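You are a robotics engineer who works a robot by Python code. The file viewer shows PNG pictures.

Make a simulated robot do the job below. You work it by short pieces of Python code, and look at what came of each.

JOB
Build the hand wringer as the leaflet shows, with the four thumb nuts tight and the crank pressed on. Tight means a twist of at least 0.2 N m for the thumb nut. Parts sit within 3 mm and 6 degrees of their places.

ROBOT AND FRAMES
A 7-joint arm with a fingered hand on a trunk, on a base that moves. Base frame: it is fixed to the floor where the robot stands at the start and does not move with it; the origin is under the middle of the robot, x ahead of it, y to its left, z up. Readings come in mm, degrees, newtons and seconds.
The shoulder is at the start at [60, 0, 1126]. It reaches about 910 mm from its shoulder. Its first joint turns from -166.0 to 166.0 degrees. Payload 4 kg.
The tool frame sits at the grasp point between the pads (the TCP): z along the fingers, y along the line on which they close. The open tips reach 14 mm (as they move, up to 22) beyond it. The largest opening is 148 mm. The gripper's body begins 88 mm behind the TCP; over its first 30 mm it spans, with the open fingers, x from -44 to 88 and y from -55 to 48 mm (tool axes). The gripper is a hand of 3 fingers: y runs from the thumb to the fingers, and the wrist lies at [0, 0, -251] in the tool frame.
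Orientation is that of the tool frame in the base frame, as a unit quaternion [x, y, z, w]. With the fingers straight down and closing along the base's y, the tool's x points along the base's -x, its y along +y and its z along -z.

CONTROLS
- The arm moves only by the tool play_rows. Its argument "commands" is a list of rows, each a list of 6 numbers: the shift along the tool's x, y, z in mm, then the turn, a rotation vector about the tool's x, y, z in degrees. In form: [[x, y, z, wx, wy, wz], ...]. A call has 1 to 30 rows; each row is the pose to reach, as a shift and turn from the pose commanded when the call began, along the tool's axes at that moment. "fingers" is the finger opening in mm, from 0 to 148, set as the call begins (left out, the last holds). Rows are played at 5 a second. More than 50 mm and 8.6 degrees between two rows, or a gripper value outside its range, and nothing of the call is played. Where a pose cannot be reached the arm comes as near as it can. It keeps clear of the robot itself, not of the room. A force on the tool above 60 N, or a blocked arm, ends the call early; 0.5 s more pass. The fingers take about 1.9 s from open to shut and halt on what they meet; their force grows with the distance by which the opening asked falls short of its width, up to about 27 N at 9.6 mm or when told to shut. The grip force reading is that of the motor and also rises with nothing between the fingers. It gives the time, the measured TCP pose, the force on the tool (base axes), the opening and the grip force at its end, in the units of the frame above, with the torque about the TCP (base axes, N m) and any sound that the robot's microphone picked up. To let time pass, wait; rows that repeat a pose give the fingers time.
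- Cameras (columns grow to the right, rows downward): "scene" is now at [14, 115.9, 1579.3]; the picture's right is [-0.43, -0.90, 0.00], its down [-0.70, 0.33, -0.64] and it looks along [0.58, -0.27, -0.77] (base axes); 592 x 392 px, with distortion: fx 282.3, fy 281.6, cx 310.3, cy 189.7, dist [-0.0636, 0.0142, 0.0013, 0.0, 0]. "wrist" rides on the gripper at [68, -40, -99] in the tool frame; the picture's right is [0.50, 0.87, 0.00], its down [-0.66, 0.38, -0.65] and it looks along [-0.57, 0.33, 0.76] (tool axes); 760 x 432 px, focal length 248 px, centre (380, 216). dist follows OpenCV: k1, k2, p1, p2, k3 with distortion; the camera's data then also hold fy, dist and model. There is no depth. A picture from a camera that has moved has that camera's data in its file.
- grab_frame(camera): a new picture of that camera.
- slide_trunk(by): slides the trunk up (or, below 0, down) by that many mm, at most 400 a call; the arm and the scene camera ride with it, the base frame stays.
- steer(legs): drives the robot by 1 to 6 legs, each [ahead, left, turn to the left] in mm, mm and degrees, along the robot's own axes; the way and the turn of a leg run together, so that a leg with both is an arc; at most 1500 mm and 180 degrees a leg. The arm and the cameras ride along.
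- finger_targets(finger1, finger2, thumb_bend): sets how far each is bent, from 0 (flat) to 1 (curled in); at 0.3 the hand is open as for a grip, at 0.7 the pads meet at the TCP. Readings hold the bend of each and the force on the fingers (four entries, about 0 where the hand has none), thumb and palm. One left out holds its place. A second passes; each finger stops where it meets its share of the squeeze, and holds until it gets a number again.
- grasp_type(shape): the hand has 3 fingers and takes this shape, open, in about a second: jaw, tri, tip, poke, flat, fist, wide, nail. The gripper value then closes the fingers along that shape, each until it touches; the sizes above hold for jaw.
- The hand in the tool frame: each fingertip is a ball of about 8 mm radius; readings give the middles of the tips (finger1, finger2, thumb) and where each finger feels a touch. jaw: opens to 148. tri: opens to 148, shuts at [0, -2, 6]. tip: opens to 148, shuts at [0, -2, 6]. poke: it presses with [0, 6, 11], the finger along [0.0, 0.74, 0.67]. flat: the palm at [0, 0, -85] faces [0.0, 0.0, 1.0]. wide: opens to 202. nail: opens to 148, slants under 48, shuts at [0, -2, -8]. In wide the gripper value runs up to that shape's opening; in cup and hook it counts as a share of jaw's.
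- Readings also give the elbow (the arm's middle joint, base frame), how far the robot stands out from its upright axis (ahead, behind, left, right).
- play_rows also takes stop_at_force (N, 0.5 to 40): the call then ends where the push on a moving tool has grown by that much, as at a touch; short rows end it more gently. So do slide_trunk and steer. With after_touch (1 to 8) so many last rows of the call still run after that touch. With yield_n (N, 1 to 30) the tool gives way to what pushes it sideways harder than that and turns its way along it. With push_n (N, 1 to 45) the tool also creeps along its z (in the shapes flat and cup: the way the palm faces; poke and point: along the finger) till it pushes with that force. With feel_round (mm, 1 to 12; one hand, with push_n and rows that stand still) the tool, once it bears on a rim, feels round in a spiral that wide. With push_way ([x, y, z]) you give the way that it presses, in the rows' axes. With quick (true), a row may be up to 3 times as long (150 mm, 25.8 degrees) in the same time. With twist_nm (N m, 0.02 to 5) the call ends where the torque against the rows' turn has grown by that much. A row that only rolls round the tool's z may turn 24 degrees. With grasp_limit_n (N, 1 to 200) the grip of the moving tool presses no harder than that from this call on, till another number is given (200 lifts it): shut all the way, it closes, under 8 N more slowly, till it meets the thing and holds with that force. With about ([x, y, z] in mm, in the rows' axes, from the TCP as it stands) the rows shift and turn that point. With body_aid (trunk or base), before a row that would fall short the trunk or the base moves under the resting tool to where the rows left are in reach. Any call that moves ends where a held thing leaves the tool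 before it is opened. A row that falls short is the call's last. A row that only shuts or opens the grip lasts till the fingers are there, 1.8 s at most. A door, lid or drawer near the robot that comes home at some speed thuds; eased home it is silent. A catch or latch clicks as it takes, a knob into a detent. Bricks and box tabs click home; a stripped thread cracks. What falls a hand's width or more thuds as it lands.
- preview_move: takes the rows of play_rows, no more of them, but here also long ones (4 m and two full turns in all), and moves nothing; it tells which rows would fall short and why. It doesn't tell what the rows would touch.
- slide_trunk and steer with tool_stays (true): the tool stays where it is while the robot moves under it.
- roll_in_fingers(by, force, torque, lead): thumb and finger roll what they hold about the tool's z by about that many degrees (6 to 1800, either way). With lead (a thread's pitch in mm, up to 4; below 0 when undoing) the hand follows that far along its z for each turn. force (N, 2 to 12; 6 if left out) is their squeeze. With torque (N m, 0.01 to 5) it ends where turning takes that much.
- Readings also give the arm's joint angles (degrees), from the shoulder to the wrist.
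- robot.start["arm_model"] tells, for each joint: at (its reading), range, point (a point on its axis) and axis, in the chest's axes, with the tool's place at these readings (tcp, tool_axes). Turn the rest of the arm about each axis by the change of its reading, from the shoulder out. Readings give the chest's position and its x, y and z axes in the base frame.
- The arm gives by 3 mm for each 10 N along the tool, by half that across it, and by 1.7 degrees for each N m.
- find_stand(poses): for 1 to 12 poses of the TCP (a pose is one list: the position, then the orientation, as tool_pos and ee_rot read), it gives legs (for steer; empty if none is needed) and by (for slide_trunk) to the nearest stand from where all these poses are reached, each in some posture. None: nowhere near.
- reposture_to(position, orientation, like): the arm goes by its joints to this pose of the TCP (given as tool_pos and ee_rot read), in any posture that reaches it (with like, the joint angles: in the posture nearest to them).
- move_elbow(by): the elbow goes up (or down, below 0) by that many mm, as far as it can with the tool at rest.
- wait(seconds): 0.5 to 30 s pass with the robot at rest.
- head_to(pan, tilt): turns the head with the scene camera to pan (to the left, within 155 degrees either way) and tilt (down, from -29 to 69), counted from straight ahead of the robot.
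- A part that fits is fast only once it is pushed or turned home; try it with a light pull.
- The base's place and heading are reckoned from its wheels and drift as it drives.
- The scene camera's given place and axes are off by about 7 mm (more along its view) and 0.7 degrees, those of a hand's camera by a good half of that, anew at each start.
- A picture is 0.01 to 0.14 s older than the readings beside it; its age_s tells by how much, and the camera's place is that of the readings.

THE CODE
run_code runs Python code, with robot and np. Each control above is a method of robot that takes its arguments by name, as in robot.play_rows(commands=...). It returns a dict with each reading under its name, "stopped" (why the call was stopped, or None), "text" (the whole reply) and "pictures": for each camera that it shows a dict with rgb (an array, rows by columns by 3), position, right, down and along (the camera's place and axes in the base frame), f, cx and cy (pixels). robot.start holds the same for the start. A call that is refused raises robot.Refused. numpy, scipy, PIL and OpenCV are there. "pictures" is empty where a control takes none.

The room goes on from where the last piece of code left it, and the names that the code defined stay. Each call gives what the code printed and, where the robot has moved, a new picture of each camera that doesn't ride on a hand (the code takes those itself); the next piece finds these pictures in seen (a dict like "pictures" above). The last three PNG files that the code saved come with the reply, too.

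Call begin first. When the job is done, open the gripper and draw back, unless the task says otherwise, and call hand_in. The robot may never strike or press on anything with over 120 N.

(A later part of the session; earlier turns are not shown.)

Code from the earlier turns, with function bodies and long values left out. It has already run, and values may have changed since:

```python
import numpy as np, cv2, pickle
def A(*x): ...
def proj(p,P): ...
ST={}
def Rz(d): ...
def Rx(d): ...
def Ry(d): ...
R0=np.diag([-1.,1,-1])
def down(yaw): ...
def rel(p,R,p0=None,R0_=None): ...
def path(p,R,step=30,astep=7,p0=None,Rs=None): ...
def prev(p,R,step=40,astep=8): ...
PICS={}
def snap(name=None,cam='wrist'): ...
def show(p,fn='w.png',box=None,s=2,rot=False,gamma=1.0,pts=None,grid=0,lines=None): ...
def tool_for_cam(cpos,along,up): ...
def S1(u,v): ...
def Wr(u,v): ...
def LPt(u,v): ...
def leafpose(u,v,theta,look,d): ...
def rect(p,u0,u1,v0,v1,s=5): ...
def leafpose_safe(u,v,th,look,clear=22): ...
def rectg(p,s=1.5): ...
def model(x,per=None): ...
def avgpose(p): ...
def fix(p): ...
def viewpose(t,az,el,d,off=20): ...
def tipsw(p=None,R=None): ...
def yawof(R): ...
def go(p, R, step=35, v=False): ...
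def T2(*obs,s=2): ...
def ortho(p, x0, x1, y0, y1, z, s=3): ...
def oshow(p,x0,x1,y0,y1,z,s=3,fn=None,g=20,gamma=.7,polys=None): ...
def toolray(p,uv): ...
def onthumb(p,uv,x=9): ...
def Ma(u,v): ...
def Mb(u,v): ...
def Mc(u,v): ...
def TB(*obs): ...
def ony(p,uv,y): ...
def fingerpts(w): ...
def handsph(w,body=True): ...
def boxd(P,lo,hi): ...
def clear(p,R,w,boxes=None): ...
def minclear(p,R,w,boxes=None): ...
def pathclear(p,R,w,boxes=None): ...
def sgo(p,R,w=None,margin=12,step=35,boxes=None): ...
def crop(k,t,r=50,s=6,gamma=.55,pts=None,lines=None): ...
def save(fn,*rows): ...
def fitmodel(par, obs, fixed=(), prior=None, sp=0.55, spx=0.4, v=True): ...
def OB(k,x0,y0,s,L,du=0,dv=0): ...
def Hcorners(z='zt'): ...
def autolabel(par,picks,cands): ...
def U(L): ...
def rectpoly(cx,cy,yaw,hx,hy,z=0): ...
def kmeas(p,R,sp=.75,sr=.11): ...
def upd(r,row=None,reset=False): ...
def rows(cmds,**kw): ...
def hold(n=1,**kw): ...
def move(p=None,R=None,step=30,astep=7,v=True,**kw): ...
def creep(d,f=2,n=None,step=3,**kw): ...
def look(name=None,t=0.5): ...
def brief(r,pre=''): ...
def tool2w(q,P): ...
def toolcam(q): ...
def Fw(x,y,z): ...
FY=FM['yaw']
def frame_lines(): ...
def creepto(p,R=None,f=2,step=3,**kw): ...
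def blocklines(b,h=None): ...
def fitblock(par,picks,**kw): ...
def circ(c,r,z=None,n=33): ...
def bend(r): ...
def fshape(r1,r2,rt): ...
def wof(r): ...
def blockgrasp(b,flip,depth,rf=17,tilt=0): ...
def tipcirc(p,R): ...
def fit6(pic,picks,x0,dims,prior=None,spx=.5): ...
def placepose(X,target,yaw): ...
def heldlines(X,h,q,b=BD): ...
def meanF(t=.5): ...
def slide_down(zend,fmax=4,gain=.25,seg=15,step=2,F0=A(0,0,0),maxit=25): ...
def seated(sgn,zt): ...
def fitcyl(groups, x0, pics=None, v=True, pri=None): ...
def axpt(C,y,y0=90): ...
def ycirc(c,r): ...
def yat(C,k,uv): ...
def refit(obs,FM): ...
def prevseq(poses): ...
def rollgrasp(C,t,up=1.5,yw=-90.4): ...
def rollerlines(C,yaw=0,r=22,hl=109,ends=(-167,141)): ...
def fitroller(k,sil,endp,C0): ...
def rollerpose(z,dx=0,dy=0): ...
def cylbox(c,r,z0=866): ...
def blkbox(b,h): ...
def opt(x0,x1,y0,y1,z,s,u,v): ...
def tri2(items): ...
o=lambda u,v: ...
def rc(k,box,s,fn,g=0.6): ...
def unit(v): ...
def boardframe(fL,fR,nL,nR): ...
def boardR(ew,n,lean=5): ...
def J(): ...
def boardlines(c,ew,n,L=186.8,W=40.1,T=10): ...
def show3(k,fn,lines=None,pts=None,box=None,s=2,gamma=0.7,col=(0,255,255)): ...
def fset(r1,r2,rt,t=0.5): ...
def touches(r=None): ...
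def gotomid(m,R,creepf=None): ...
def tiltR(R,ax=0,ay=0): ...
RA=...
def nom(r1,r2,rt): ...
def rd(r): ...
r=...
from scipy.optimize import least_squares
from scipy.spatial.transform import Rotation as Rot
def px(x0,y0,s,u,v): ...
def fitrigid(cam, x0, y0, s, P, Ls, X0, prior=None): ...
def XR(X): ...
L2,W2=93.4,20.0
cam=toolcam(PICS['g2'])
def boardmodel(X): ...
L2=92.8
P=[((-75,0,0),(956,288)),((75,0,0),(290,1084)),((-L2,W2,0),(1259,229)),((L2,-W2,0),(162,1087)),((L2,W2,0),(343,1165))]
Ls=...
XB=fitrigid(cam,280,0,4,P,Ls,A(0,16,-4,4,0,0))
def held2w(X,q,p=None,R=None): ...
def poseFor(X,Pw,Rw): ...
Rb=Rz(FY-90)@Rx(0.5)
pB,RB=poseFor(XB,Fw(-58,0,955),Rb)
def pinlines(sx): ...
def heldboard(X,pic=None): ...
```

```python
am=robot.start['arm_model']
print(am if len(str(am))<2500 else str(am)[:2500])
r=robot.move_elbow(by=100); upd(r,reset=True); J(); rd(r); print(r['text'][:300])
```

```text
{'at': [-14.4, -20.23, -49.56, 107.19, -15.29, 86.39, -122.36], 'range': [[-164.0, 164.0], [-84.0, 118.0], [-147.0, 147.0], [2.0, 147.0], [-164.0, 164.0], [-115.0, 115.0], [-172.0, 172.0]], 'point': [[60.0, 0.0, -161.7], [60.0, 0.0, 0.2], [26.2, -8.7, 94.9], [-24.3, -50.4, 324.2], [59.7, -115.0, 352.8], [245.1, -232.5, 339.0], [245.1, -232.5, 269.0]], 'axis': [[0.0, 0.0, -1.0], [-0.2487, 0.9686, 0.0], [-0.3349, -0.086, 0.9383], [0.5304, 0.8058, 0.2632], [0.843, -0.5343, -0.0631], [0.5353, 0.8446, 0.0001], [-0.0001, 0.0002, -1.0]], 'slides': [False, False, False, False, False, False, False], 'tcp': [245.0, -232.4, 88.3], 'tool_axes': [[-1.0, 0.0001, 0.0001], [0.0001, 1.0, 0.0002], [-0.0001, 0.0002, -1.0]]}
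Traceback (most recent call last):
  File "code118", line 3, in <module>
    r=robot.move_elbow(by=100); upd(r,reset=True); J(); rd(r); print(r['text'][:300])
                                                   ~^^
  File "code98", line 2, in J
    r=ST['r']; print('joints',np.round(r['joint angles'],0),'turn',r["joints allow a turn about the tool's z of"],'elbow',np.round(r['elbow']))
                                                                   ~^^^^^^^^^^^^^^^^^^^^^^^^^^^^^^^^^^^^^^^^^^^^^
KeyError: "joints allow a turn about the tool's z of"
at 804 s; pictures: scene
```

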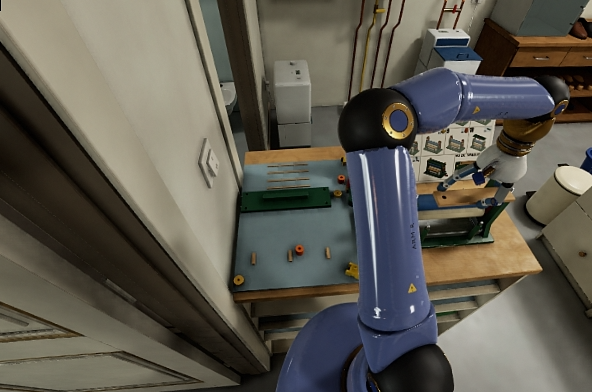

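```python
def J():
    r=ST['r']; print('joints',np.round(r['joint angles'],0),'turn',r.get("joints allow a turn about the tool's z of"),'elbow',np.round(r['elbow']))
J(); print(r['text'])
def FK(q,r=None):
    r=r or ST['r']
    R=np.eye(3); t=np.zeros(3); pts=[]
    for i in range(7):
        a=A(*am['axis'][i]); p=A(*am['point'][i]); pts.append(R@p+t)
        Ri=Rot.from_rotvec(unit(a)*np.radians(q[i]-am['at'][i])).as_matrix()
        t=R@(p-Ri@p)+t; R=R@Ri
    C=np.array(r['chest axes']).T; c=A(*r['chest position'])
    return c+C@(R@A(*am['tcp'])+t), C@R@np.array(am['tool_axes']).T, [c+C@p for p in pts]
print(FK(r['joint angles']))
```

```text
joints [164. -45.  94.  99.  42.  81. -77.] turn None elbow [ 438.  -35. 1360.]
clock: 803.9
tool_pos: [516.2, -349.6, 1084.1]
ee_rot: [0.71, 0.703, -0.025, -0.019]
contact_force: [0.0, -0.4, -0.9]
wrist_torque: [0.0, -0.03, 0.01]
grip_width: 72.8
grasp_force: 16.1
shape: fingers
bend: [0.29, 0.3, 0.7]
finger forces: [7.6, 8.2, 0.1, 0.0, 15.7, 0.0]
fingertips: [[72.0, 41.9, 5.5], [-71.3, 41.9, 4.9], [-0.3, -8.2, 6.1]]
touch: [[71.1, 36.8, 3.7], [-70.4, 35.3, 4.5], [0.1, -4.9, 5.7]]
joint angles: [163.8, -45.1, 93.7, 99.4, 42.1, 81.1, -76.7]
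elbow: [438.0, -35.3, 1359.5]
out of reach, approached as far as the arm can: row 1
trunk travel left (down, up): [-561.0, 29.0]
robot x, y, heading: [137.8, -69.0, -0.0]
stands out: [441.0, 327.0, 328.0, 364.0]
chest position: [136.7, -68.3, 1125.0]
chest axes: [[1.0, 0.0002, -0.0001], [-0.0002, 1.0, 0.0], [0.0001, 0.0, 1.0]]
head pan, tilt: [-5.0, 50.1]
(array([ 515.16, -348.83, 1084.23]), array([[ 0.01,  1.  , -0.06],
       [ 1.  , -0.01, -0.01],
       [-0.01, -0.06, -1.  ]]), [array([196.68, -68.29, 963.29]), array([ 196.7 ,  -68.29, 1125.19]), array([ 265.35,  -48.31, 1196.43]), array([ 437.4 ,  -36.25, 1361.12]), array([ 485.23, -134.67, 1369.63]), array([ 530.74, -346.94, 1334.44]), array([ 526.37, -347.5 , 1264.58])])
at 804 s; pictures: none, as the robot has not moved
```

```python
def IK(p,R,q0,w=0.02):
    lo=np.array([a for a,b in am['range']])+2; hi=np.array([b for a,b in am['range']])-2
    def res(q):
        P,Q,_=FK(q); return np.r_[P-p, 300*Rot.from_matrix(Q@R.T).as_rotvec(), w*(q-q0)*A(1,0.1,1,0.1,0.3,0.1,0.05)]
    so=least_squares(res,np.clip(q0,lo+.1,hi-.1),bounds=(lo,hi)); return so.x, np.linalg.norm(so.fun[:6])
def swing(q0,q1):
    P0,Q0,_=FK(q0); o=[]
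    for t in np.linspace(0,1,11):
        P,Q,_=FK(q0+t*(q1-q0)); o.append(list(P-P0)+[np.degrees(Rot.from_matrix(Q@Q0.T).magnitude())])
    return np.round(np.array(o),0)
upd(r,reset=True)
move(A(516,-349,1120),RB,step=20,v=False); J()
move(A(515,-215,1130),RB,step=25,v=False); J(); rd(ST['r'])
q0=np.array(ST['r']['joint angles'])
q1,e=IK(ST['p'],ST['R'],A(25,5,0,115,0,60,q0[6])); print(q1,e); print(swing(q0,q1).T)
```

```text
joints [164. -43.  92.  95.  40.  86. -75.] turn [250.0, -100.0] elbow [ 425.  -37. 1372.]
joints [133. -44.  76. 108.  39.  88. -65.] turn [260.0, -140.0] elbow [ 376.   72. 1376.]
None [ 514.4 -213.2 1131.3] [[72.0, 41.9, 5.5], [-71.3, 41.9, 4.9], [-0.3, -8.2, 6.1]] [7.5, 8.2, 0.0, 0.0, 15.8, 0.1] [0.2, -0.1, -1.1]
['touch: [[70.9, 36.6, 3.8], [-70.9, 35.1, 4.2], [-0.4, -5.0, 6.0]]']
[ 24.31   2.19   0.66 108.38  -1.46  72.93 -22.13] 7.63727779430572e-05
[[  0.  -3. -10. -18. -24. -28. -28. -24. -17.  -9.  -0.]
 [  0.  15.  24.  28.  26.  21.  14.   7.   2.  -1.  -1.]
 [  0.  36.  65.  85.  96.  98.  90.  75.  53.  28.  -0.]
 [  0.   5.   9.  11.  13.  14.  13.  11.   9.   5.   0.]]
at 806 s; pictures: scene
```

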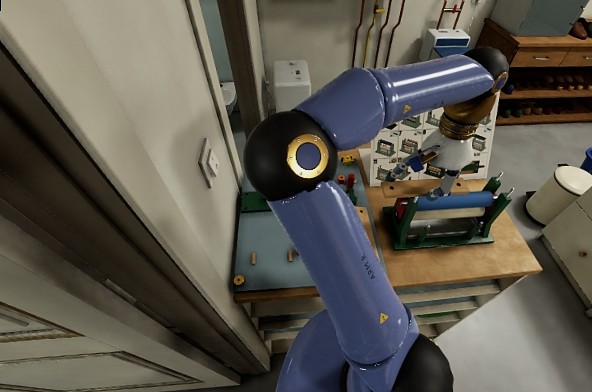

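```python
def repost(p,R,like):
    r=robot.reposture_to(position=[float(v) for v in p],orientation=[float(v) for v in Rot.from_matrix(R).as_quat()],like=[float(v) for v in like]); upd(r,reset=True); J(); rd(r); return r
repost(ST['p'],RB,q1)
move(pB+A(0,0,150),RB,step=25,v=False); J()
move(pB+A(-4,0,75),RB,step=15,v=False); rd(ST['r']); J()
look('g3')
show3('g3','a.png',pinlines(-58)+heldboard(XB),None,box=(280,0,620,330),s=4)
```

```text
joints [ 27.   2.   4. 108.  -1.  73. -22.] turn None elbow [ 242.  -90. 1462.]
None [ 514.9 -213.9 1130.1] [[72.0, 41.9, 5.5], [-71.3, 41.9, 4.9], [0.4, -8.6, 6.5]] [7.7, 8.1, 0.0, 0.1, 15.9, 0.0] [-1.2, -1.0, -0.2]
['touch: [[71.5, 37.0, 4.1], [-69.8, 35.3, 4.7], [-0.4, -4.1, 5.7]]']
joints [ 37.  15.  -4.  96.  -2.  72. -39.] turn [220.0, -140.0] elbow [ 293. -142. 1442.]
None [ 508.7 -354.2 1035.8] [[72.0, 41.9, 5.5], [-71.3, 41.9, 4.9], [0.4, -8.6, 6.5]] [7.7, 8.1, 0.0, 0.1, 15.9, 0.0] [0.4, 0.0, 0.5]
['touch: [[70.6, 37.4, 4.6], [-69.8, 36.1, 3.6], [-0.7, -4.0, 6.8]]']
joints [ 35.  19.  -7. 105.  -0.  59. -40.] turn [270.0, -140.0] elbow [ 312. -153. 1433.]
at 813 s; pictures: scene, a.png
```

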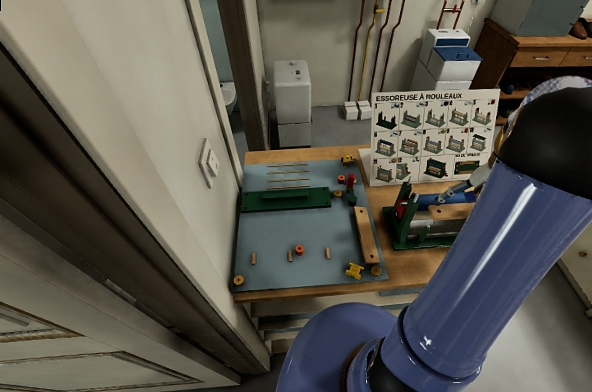

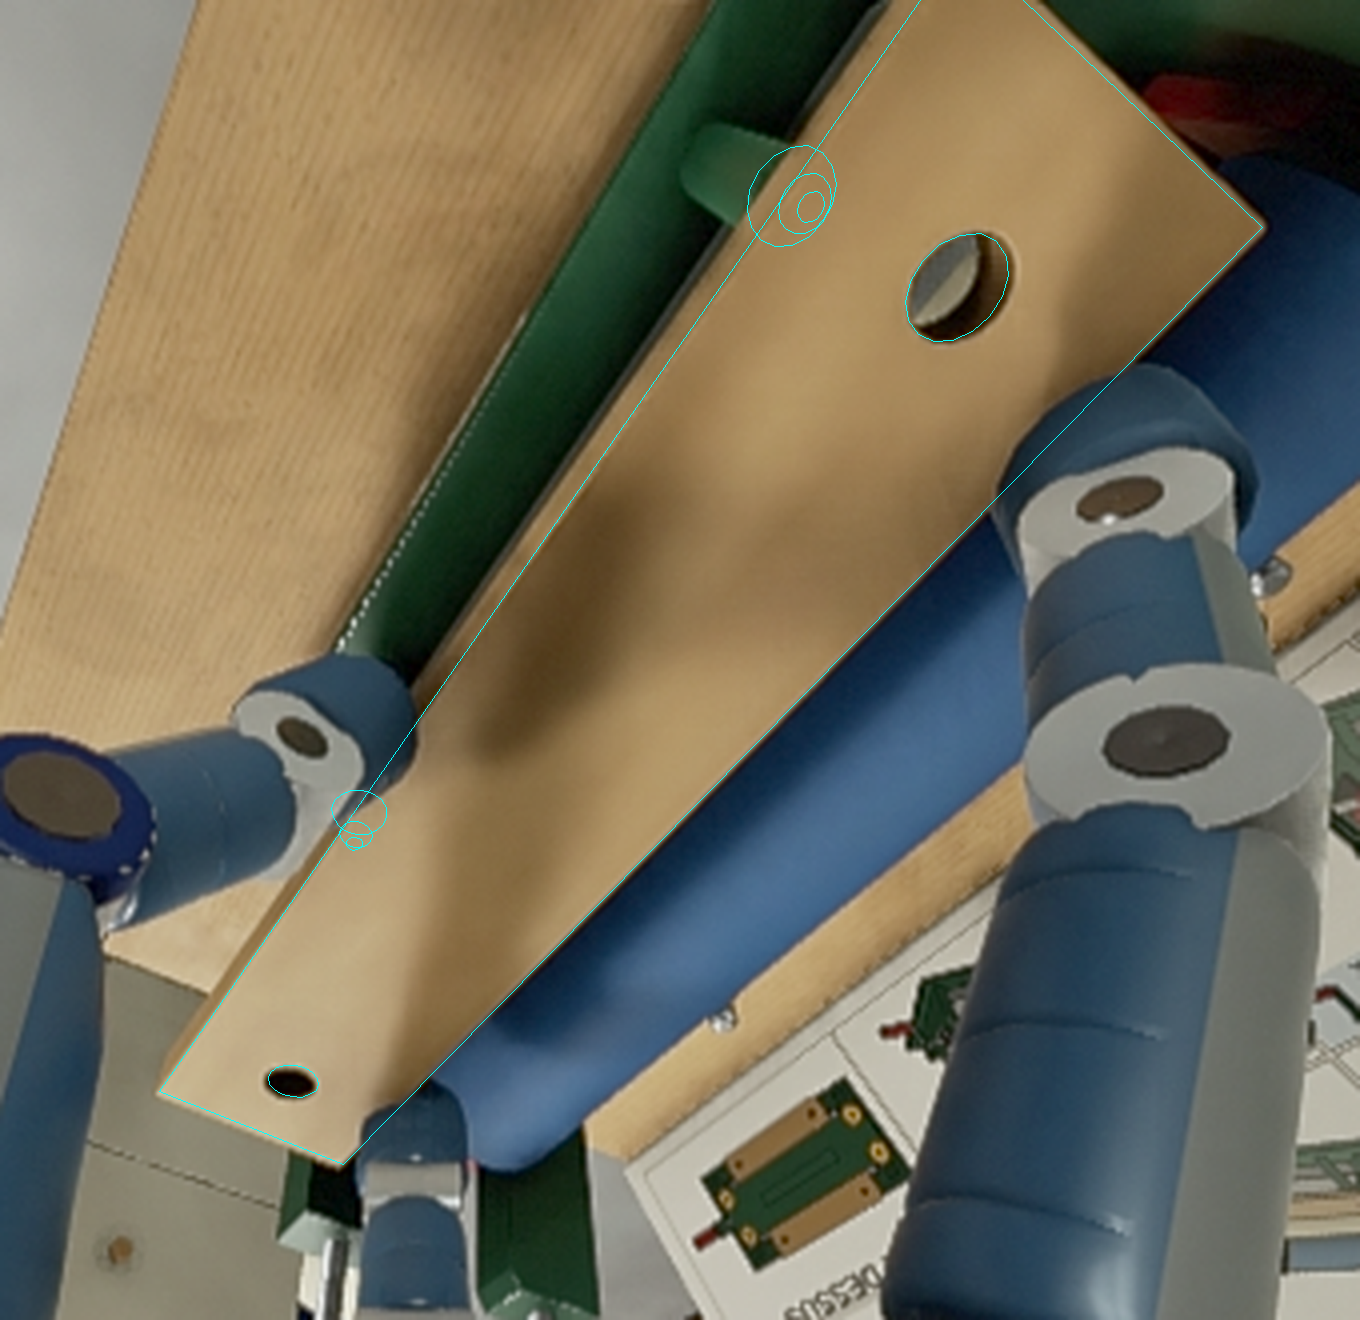

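```python
move(pB+A(18,0,75),RB,step=15,v=False); print(ST['p']-pB,ST['mp']-pB)
move(pB+A(20,0,72),RB,step=15,v=False); print(ST['p']-pB,ST['mp']-pB)
look('g3')
show3('g3','a.png',pinlines(-58),None,box=(320,0,520,220),s=6)
```

```text
[17.94  0.33 75.14] [17.75  1.29 75.54]
[20.01  0.11 72.05] [20.05  0.49 72.24]
at 815 s; pictures: scene, a.png
```

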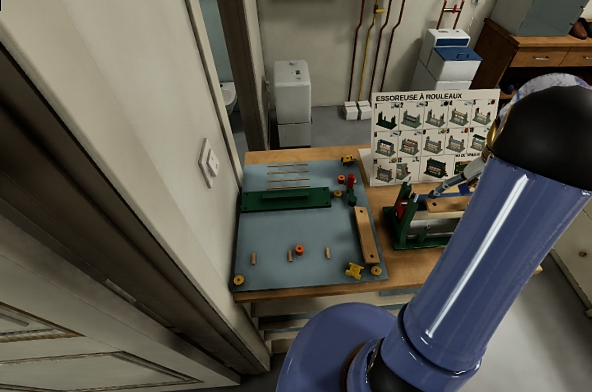

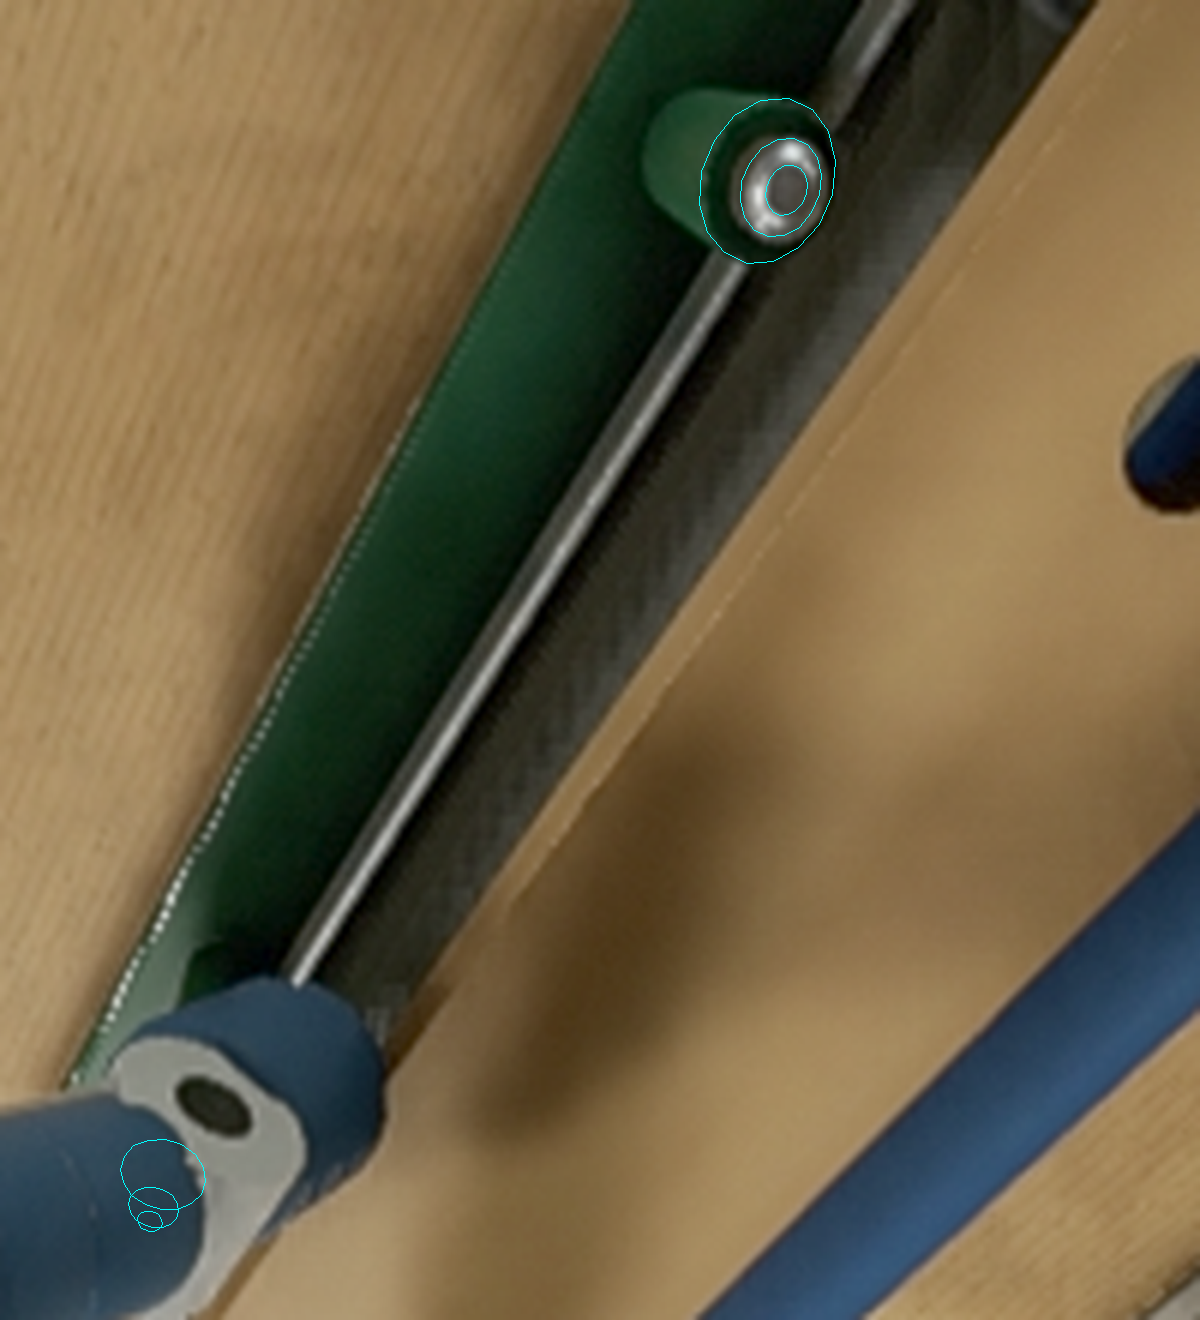

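```python
move(pB+A(-6,0,70),RB,step=15,v=False)
creepto(pB+A(-6,0,18),RB,3,4); rd(ST['r'])
creepto(pB+A(0,0,16),RB,3,2); rd(ST['r']); print(ST['p']-pB,ST['mp']-pB)
look('g4')
show3('g4','a.png',pinlines(-58),None,box=(440,10,600,130),s=7)
```

```text
None [ 507.8 -350.3  980.3] [[72.0, 41.9, 5.5], [-71.4, 40.9, 5.5], [0.4, -8.6, 6.5]] [7.7, 8.0, 0.0, 0.0, 15.9, 0.0] [-0.2, -0.3, -0.4]
['touch: [[71.5, 38.1, 4.4], [-70.0, 36.2, 4.4], [0.3, -4.4, 6.0]]']
None [ 514.1 -351.2  977.7] [[72.0, 41.9, 5.5], [-71.4, 40.9, 5.5], [0.4, -8.6, 6.5]] [7.7, 8.1, 0.0, 0.0, 15.7, 0.0] [-0.2, -0.3, -0.3]
['touch: [[71.5, 36.7, 3.5], [-69.9, 35.5, 3.9], [-0.8, -3.7, 5.6]]']
[ 0.2  -0.04 16.18] [ 1.05 -0.21 16.94]
at 821 s; pictures: scene, a.png
```

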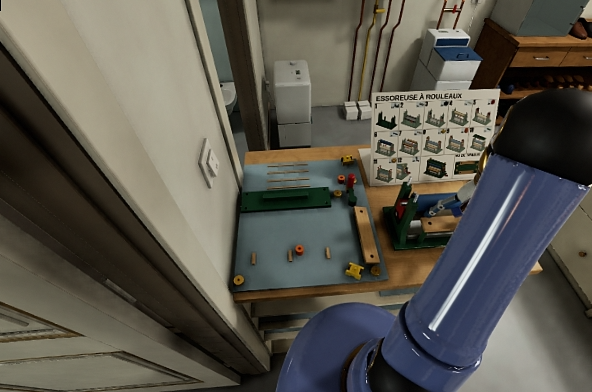

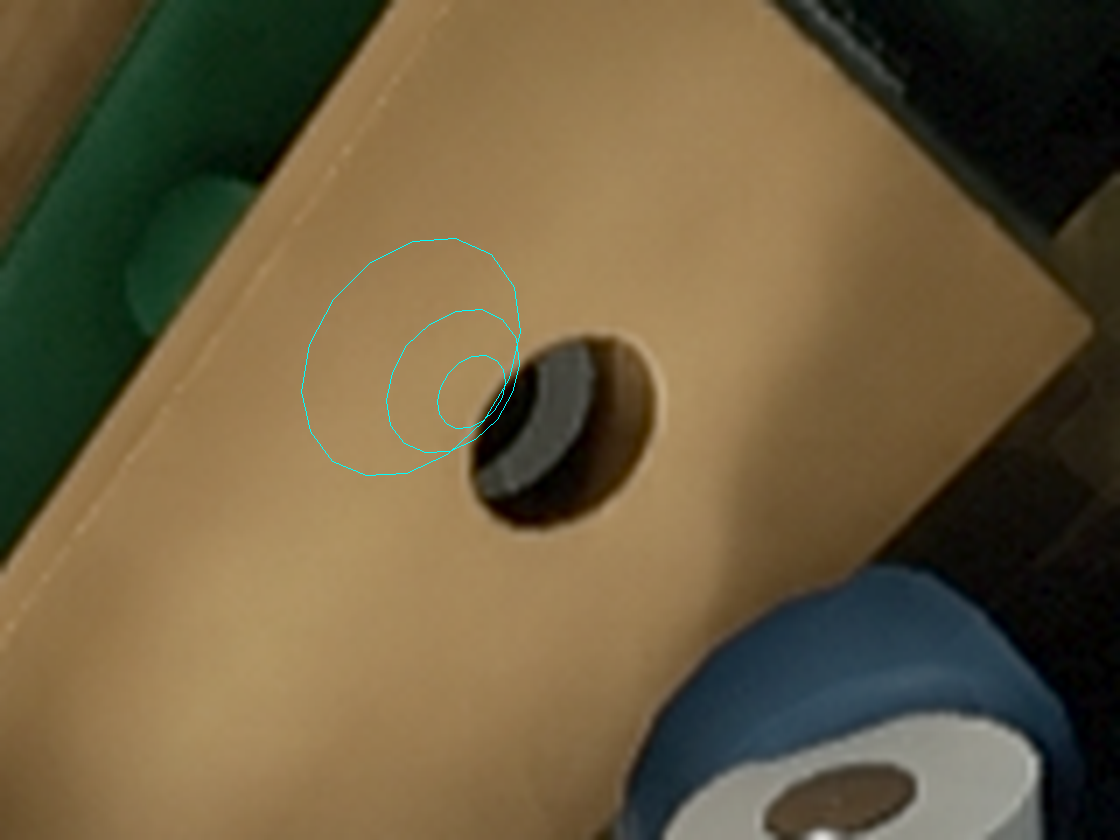

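```python
creepto(pB+A(0,0,-3),RB,2.5,1.5); rd(ST['r']); print(ST['p']-pB,ST['mp']-pB)
look('g4')
show3('g4','a.png',None,None,box=(280,0,620,330),s=4)
```

```text
stopped in row 13: the force on the tool changed by as much as was asked; the commanded pose now lies on the row's line, as far along as the tool got [ 513.1 -351.1  960.7] [[72.0, 41.9, 5.5], [-71.0, 42.5, 5.7], [-0.1, -8.0, 5.4]] [7.7, 8.6, 0.0, 0.1, 16.2, 0.1] [-0.2, 0.3, 0.8]
['touch: [[70.6, 37.0, 4.1], [-70.6, 35.9, 4.1], [-0.4, -3.2, 6.7]]']
[ 0.05 -0.11 -0.06] [ 0.05 -0.11 -0.06]
at 825 s; pictures: scene, a.png
```

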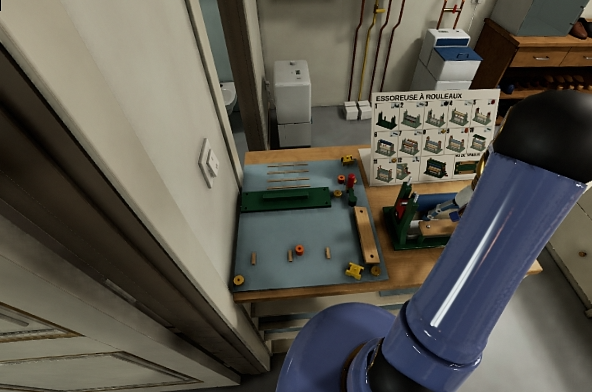

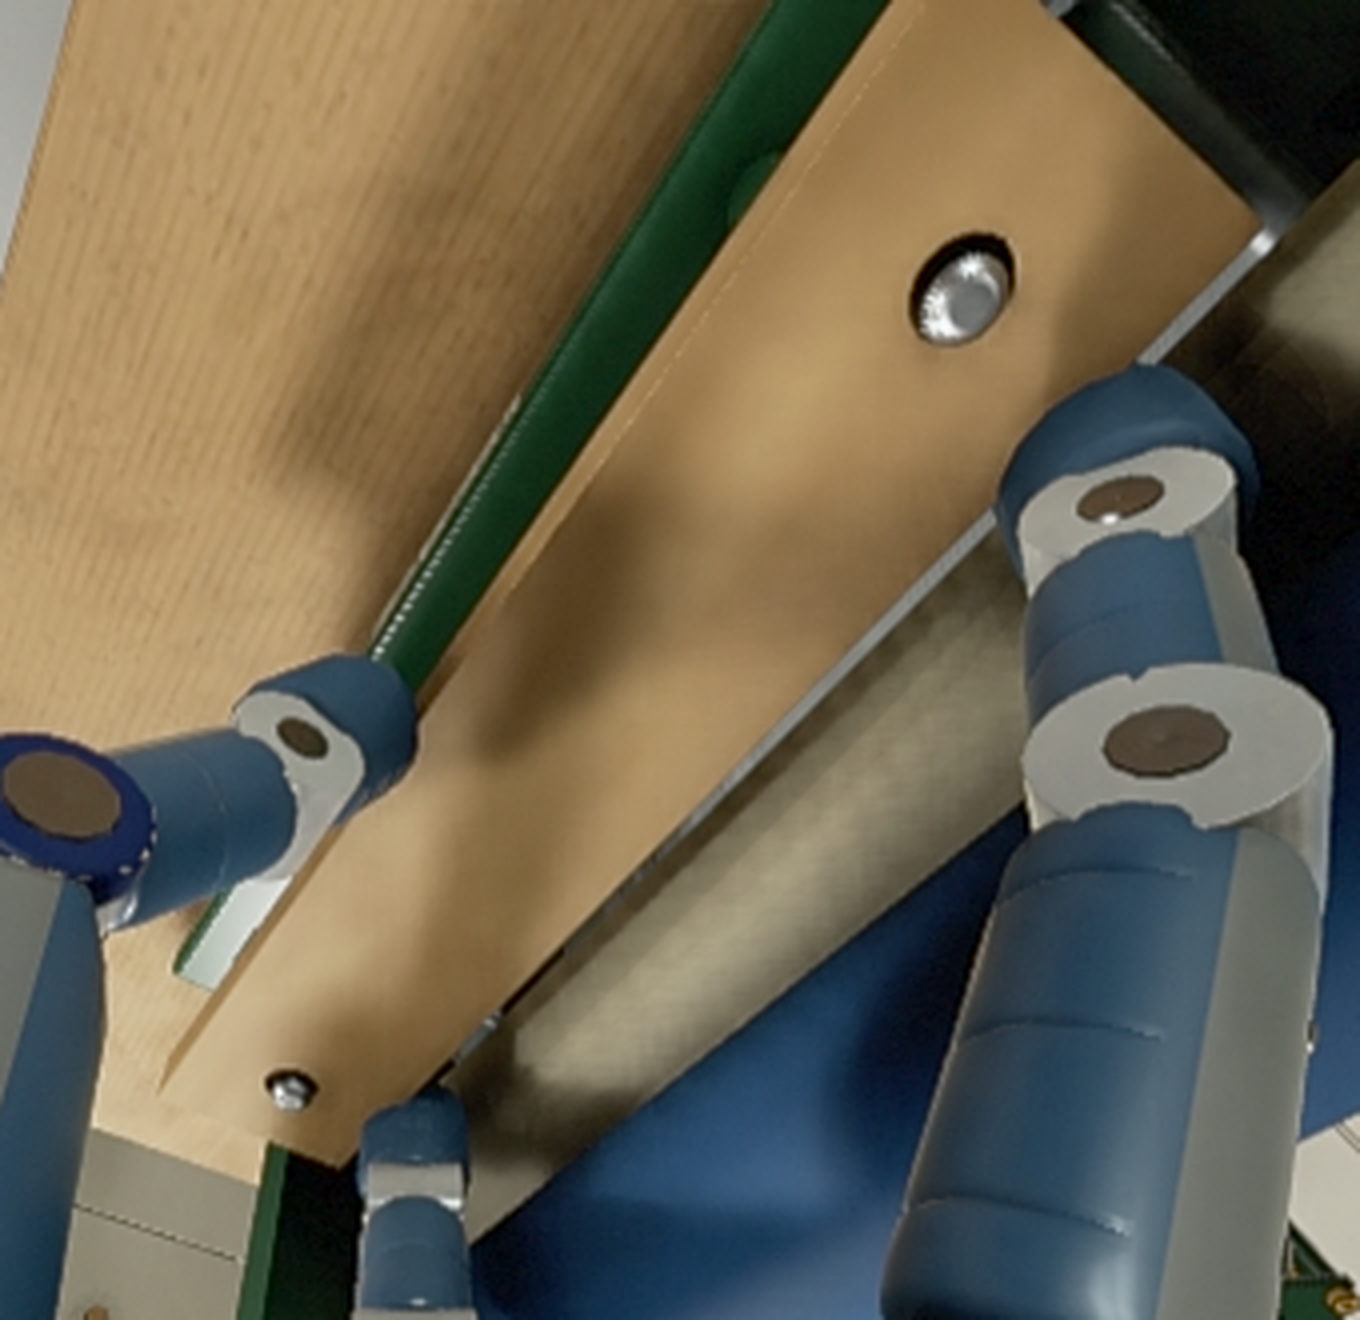

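```python
r=robot.finger_targets(thumb_bend=bend(26)); upd(r); rd(r)
r=robot.wait(seconds=0.5); upd(r); rd(r)
```

```text
None [ 515.2 -350.3  960.5] [[71.5, 40.8, 6.5], [-70.8, 40.0, 7.1], [-0.4, -27.4, 6.2]] [2.8, 4.0, 0.1, 0.0, 0.1, 0.0] [7.2, -0.2, -0.7]
['touch: [[71.4, 34.5, 4.1], [-70.4, 34.0, 4.8], -]']
None [ 515.2 -350.3  960.5] [[71.5, 40.8, 6.5], [-70.8, 40.0, 7.1], [-0.2, -27.7, 5.8]] [2.9, 3.9, 0.1, 0.0, 0.0, 0.0] [7.1, 0.0, -0.5]
['touch: [[70.5, 34.2, 4.1], [-69.9, 34.3, 3.8], -]']
at 826 s; pictures: scene
```

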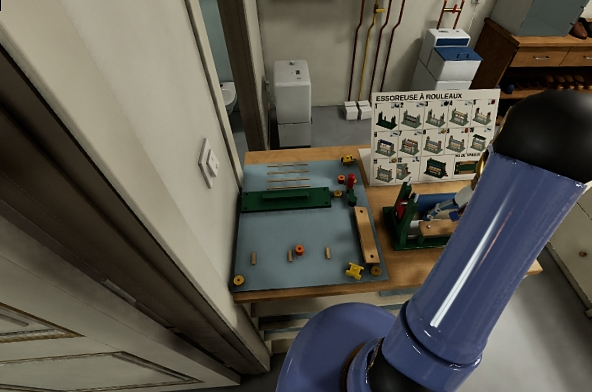

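```python
r=robot.finger_targets(finger1=bend(86),finger2=bend(86)); upd(r); rd(r)
r=robot.wait(seconds=0.5); upd(r); rd(r)
```

```text
None [ 514.4 -349.5  960.3] [[75.1, 44.1, 4.2], [-72.1, 43.2, 4.9], [-0.4, -25.1, 5.0]] [0.7, 1.3, 0.0, 0.1, 0.0, 0.1] [3.0, -0.7, 0.1]
['touch: [[73.8, 36.5, 3.9], [-71.9, 35.9, 3.4], -]']
None [ 514.8 -350.2  961. ] [[71.3, 41.7, 4.6], [-74.9, 41.3, 3.5], [-0.3, -24.6, 5.5]] [2.0, 1.8, 0.0, 0.0, 0.1, 0.0] [3.6, 0.4, -0.2]
['touch: [[71.5, 34.4, 4.1], [-74.1, 35.3, 3.4], -]']
at 828 s; pictures: scene
```

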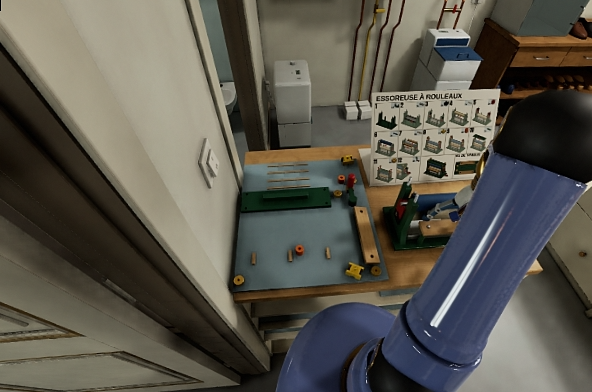

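```python
r=rows([[0,1.5,0,0,0,0]]*2); rd(ST['r'])
r=robot.finger_targets(finger1=bend(87),finger2=bend(87)); upd(r); rd(r)
r=robot.wait(seconds=0.5); upd(r); rd(r)
```

```text
None [ 514.7 -349.3  960. ] [[74.4, 40.3, 5.6], [-78.0, 41.1, 4.0], [-0.3, -24.6, 5.5]] [1.3, 1.3, 0.1, 0.0, 0.1, 0.0] [1.7, -0.3, 0.4]
['touch: [[72.8, 35.1, 3.3], [-76.9, 34.1, 3.3], -]']
None [ 514.5 -350.1  960.5] [[74.2, 42.8, 4.7], [-74.8, 43.9, 3.8], [-0.3, -24.6, 5.5]] [0.4, 0.2, 0.0, 0.0, 0.1, 0.1] [-0.2, -0.4, 0.7]
['touch: [[72.8, 34.8, 4.0], -, -]']
None [ 514.2 -350.1  960.5] [[75.9, 43.1, 4.3], [-74.8, 43.9, 3.8], [-0.3, -24.6, 5.5]] [0.0, 0.3, 0.1, 0.0, 0.0, 0.0] [0.5, -0.3, -1.0]
[]
at 830 s; pictures: scene
```

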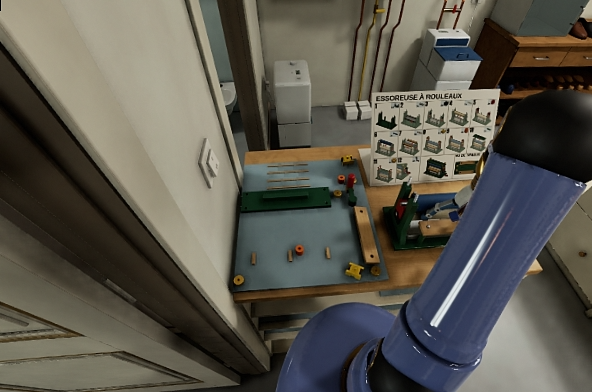

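```python
p=ST['p'].copy()
creepto(p+A(0.7,0,4),RB,3,1.5); rd(ST['r'])
creepto(p+A(0,0,13),RB,3,2); rd(ST['r'])
creepto(p+A(-9,0,19),RB,3,3); rd(ST['r'])
creepto(p+A(-12,0,70),RB,3,5); rd(ST['r'])
look('g5')
cN=Fw(-58,0,955); 
show3('g5','a.png',boardlines(cN,Rz(FY)@A(1,0,0),A(0,0,1),L=185.6,W=40),None,box=(280,0,620,330),s=4)
```

```text
None [ 513.6 -351.1  964.5] [[74.4, 43.0, 3.7], [-74.8, 43.9, 3.8], [-0.3, -24.6, 5.5]] [0.1, 0.0, 0.0, 0.0, 0.1, 0.0] [0.3, -0.5, 0.5]
[]
None [ 513.3 -350.9  973. ] [[75.6, 43.2, 4.4], [-74.8, 43.9, 3.8], [-0.3, -24.6, 5.5]] [0.0, 0.0, 0.1, 0.0, 0.0, 0.1] [0.7, 0.4, 0.1]
[]
None [ 505.8 -349.3  978. ] [[75.6, 43.2, 4.4], [-74.8, 43.9, 3.8], [-0.3, -24.6, 5.5]] [0.1, 0.0, 0.0, 0.1, 0.0, 0.1] [-0.3, -0.7, -0.3]
[]
None [ 502.8 -351.2 1029.6] [[75.6, 43.2, 4.4], [-74.8, 43.9, 3.8], [-0.3, -24.6, 5.5]] [0.0, 0.1, 0.1, 0.1, 0.1, 0.0] [0.6, -0.3, 0.2]
[]
at 837 s; pictures: scene, a.png
```

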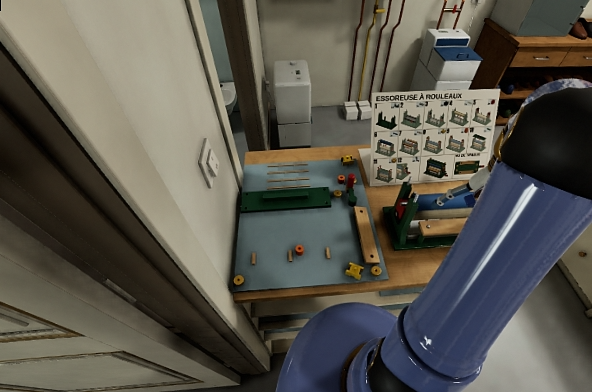

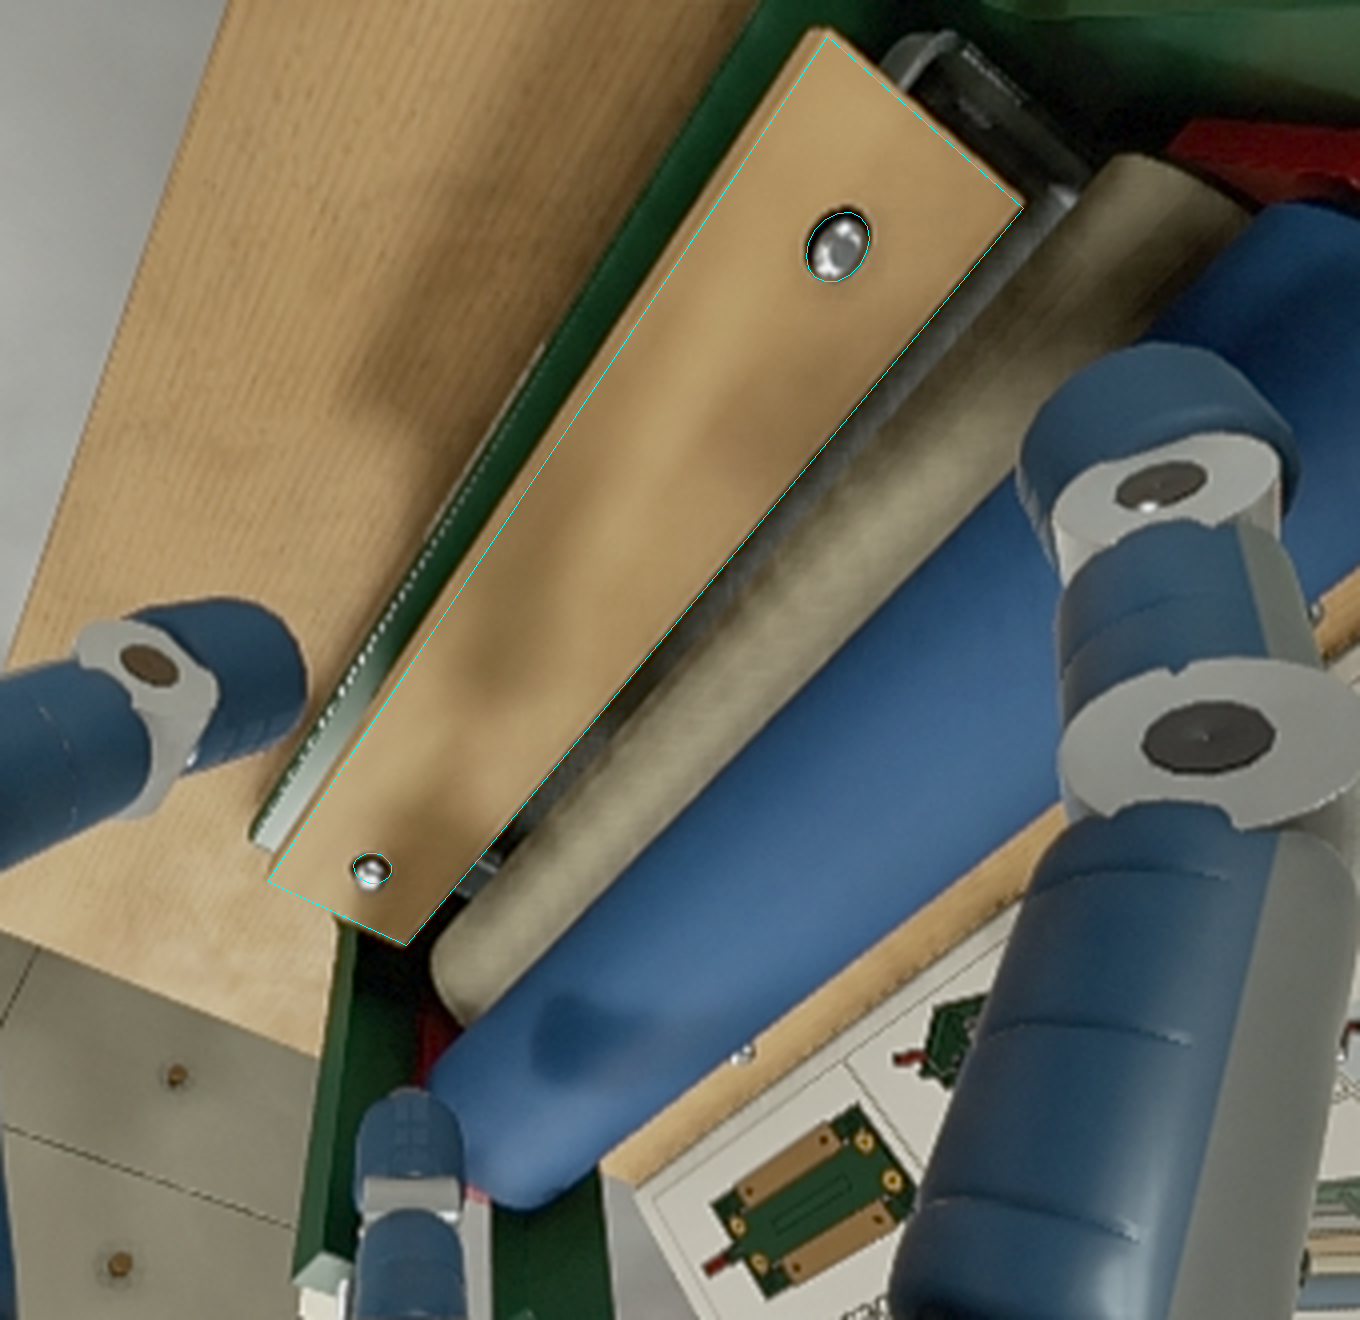

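```python
move(A(505,-350,1110),RB,step=25,v=False)
move(A(600,-200,1110),down(-140),step=35,v=False); J()
move(A(600,-110,1090),down(-180),step=35,v=False); J()
fset(82,82,36)
move(A(575,-122,985),down(-180),step=30,v=False); J()
look('b3')
oshow(PICS['b3'],460,690,-200,-70,880,5,'a.png',g=10)
```

```text
joints [14. 13. -5. 99.  1. 68. 32.] turn [150.0, -210.0] elbow [ 303.  -97. 1446.]
joints [  2.  11.  -5. 105.   1.  64.  84.] turn [90.0, -260.0] elbow [ 296.  -77. 1450.]
tips [[70.5, 41.1, 6.1], [-71.1, 41.3, 5.8], [0.3, -35.9, 4.3]] F [0.0, 0.0, 0.1, 0.1, 0.0, 0.0] [-0.1, 0.3, -0.4]
joints [  3.  16.  -6. 119.   2.  45.  80.] turn [150.0, -310.0] elbow [ 321.  -81. 1441.]
at 845 s; pictures: scene, a.png
```

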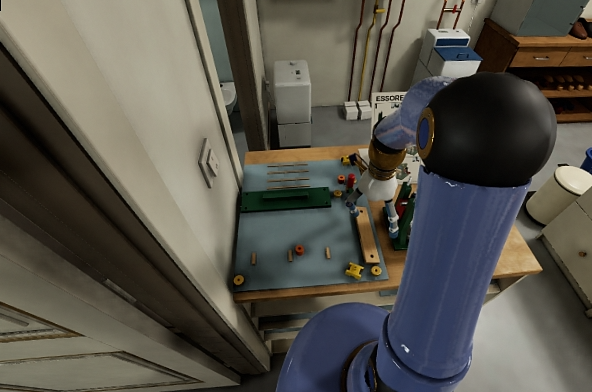

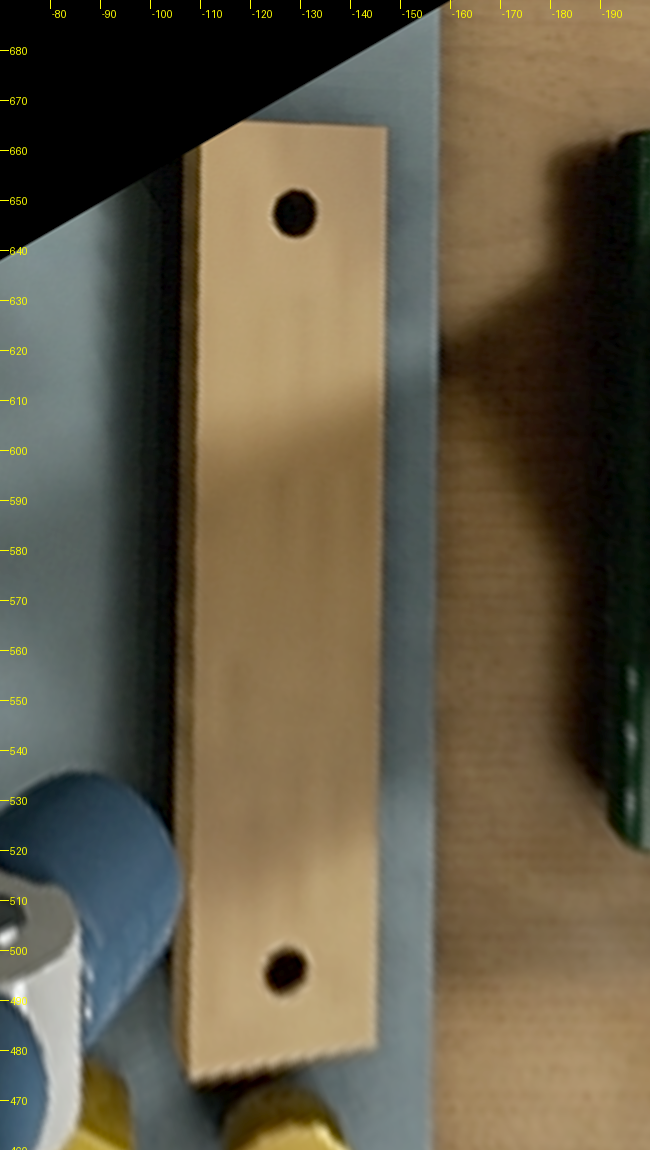

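```python
o=lambda u,v: opt(460,690,-200,-70,880,5,u,v)
for nm,a,b in [('x+y-',(387,134),(387,128)),('x-y+',(200,1068),(192,1084)),('x-y-',(374,1054),(377,1047)),('h+',(299,213),(295,213)),('h-',(288,972),(286,971))]:
    print(nm,tri2([('b1',o(*a)),('b3',o(*b))]))
for k,uv in [('b1',(430,200)),('b1',(423,950)),('b3',(439,200)),('b3',(434,950))]:
    c=np.array(PICS[k]['position']); P=o(*uv); print(k,c+(P-c)*(867.5-c[2])/(P[2]-c[2]))
```

```text
x+y- (array([ 664.48, -148.57,  877.19]), array([0.34, 0.34]))
x-y+ (array([ 479.15, -107.38,  887.29]), array([0.08, 0.08]))
x-y- (array([ 477.99, -146.46,  876.68]), array([0.05, 0.05]))
h+ (array([ 647.2 , -129.02,  881.09]), array([0.32, 0.32]))
h- (array([ 495.76, -127.34,  880.16]), array([0.2, 0.2]))
b1 [ 654.27 -163.03  867.5 ]
b1 [ 496.42 -161.55  867.5 ]
b3 [ 650.31 -162.33  867.5 ]
b3 [ 491.49 -161.27  867.5 ]
at 845 s; pictures: none, as the robot has not moved
```

```python
RA=tiltR(down(-180.5),3.2); print(RA[:,1])
mid=A(571.5,-168.2,874.4)
pG=mid-RA@A(0,41,6); print(pG)
move(pG+A(0,0,30),RA,step=20,v=False); print(ST['p']-pG,ST['mp']-pG)
creepto(pG,RA,2.5,2); rd(ST['r']); print(nom(82,82,36),nom(82,82,15)[2])
look('g1'); show3('g1','a.png',None,None,box=(150,0,700,432),s=2)
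```

```text
[-0.01 -1.   -0.06]
[ 571.85 -127.6   882.68]
[-0.29 -0.05 29.68] [-1.15 -0.2  28.72]
None [ 570.7 -127.1  882.6] [[70.5, 41.1, 6.1], [-71.1, 41.3, 5.8], [0.3, -35.9, 4.3]] [0.1, 0.0, 0.0, 0.0, 0.0, 0.1] [-0.8, 0.7, 0.1]
[]
[[ 642.26 -168.68  874.4 ]
 [ 500.24 -167.51  874.45]
 [ 571.89  -91.21  878.64]] [ 571.71 -112.18  877.49]
at 850 s; pictures: scene, a.png
```

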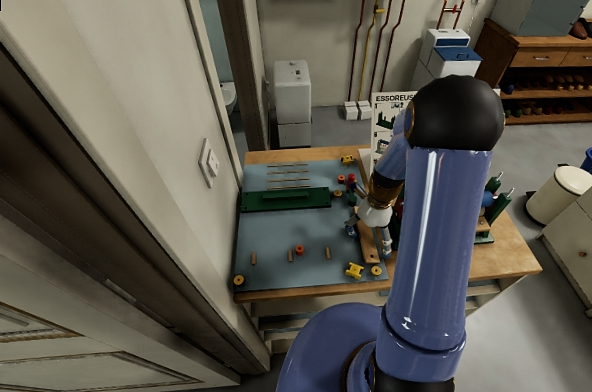

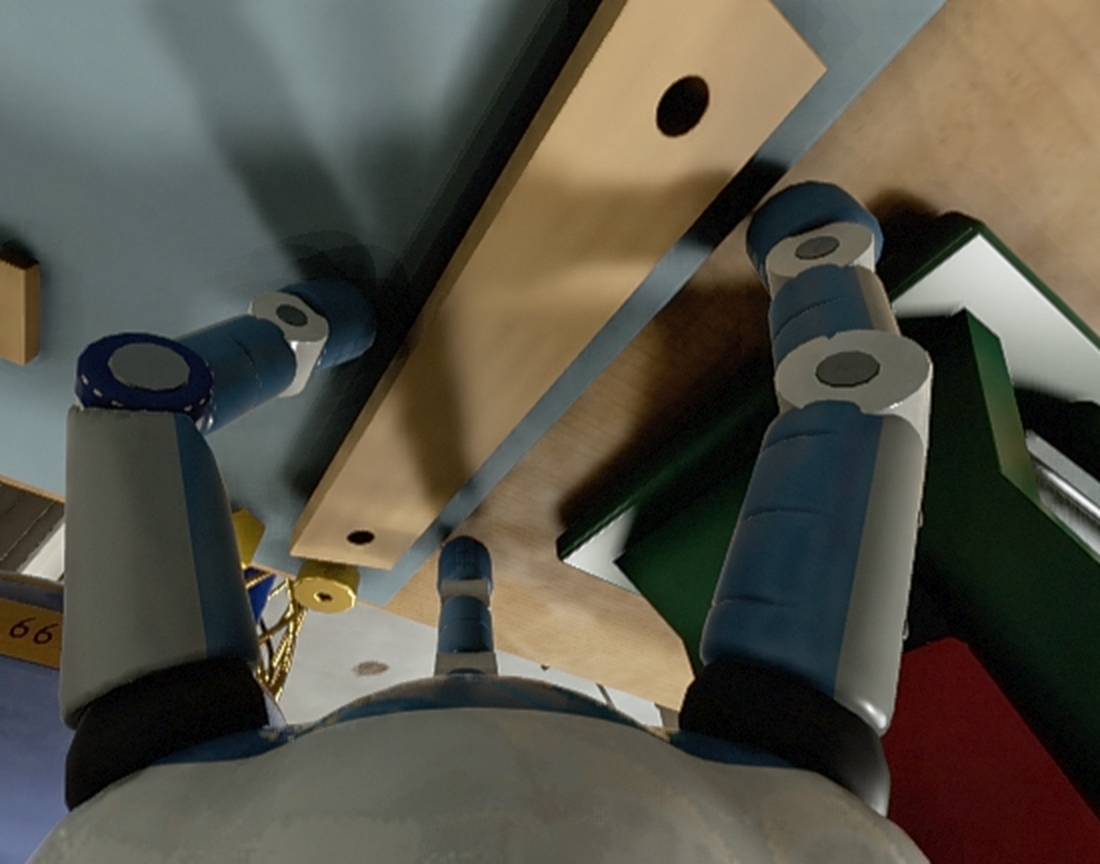

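```python
for rt in (28,22,18):
    r=robot.finger_targets(thumb_bend=bend(rt)); upd(r); rd(r)
r=robot.wait(seconds=0.5); upd(r); rd(r)
look('g1'); show3('g1','a.png',None,None,box=(150,0,700,432),s=2)
```

```text
None [ 570.7 -127.   882.4] [[70.5, 41.1, 6.1], [-71.1, 41.3, 5.8], [-0.2, -27.0, 4.3]] [0.1, 0.1, 0.0, 0.1, 0.2, 0.0] [0.1, 0.7, 1.5]
[]
None [ 570.7 -127.   882.4] [[70.5, 41.1, 6.1], [-71.1, 41.3, 5.8], [-0.1, -22.8, 6.4]] [0.1, 0.0, 0.1, 0.0, 0.1, 0.0] [-0.2, 0.3, -0.3]
[]
None [ 570.7 -127.   882.4] [[70.5, 41.1, 6.1], [-71.1, 41.3, 5.8], [0.2, -18.8, 5.8]] [0.0, 0.0, 0.0, 0.0, 0.3, 0.0] [0.1, -0.3, -0.3]
[]
None [ 570.7 -127.   882.4] [[70.5, 41.1, 6.1], [-71.1, 41.3, 5.8], [0.2, -18.8, 5.8]] [0.1, 0.1, 0.0, 0.1, 0.2, 0.0] [0.4, -0.4, 0.1]
[]
at 854 s; pictures: scene, a.png
```

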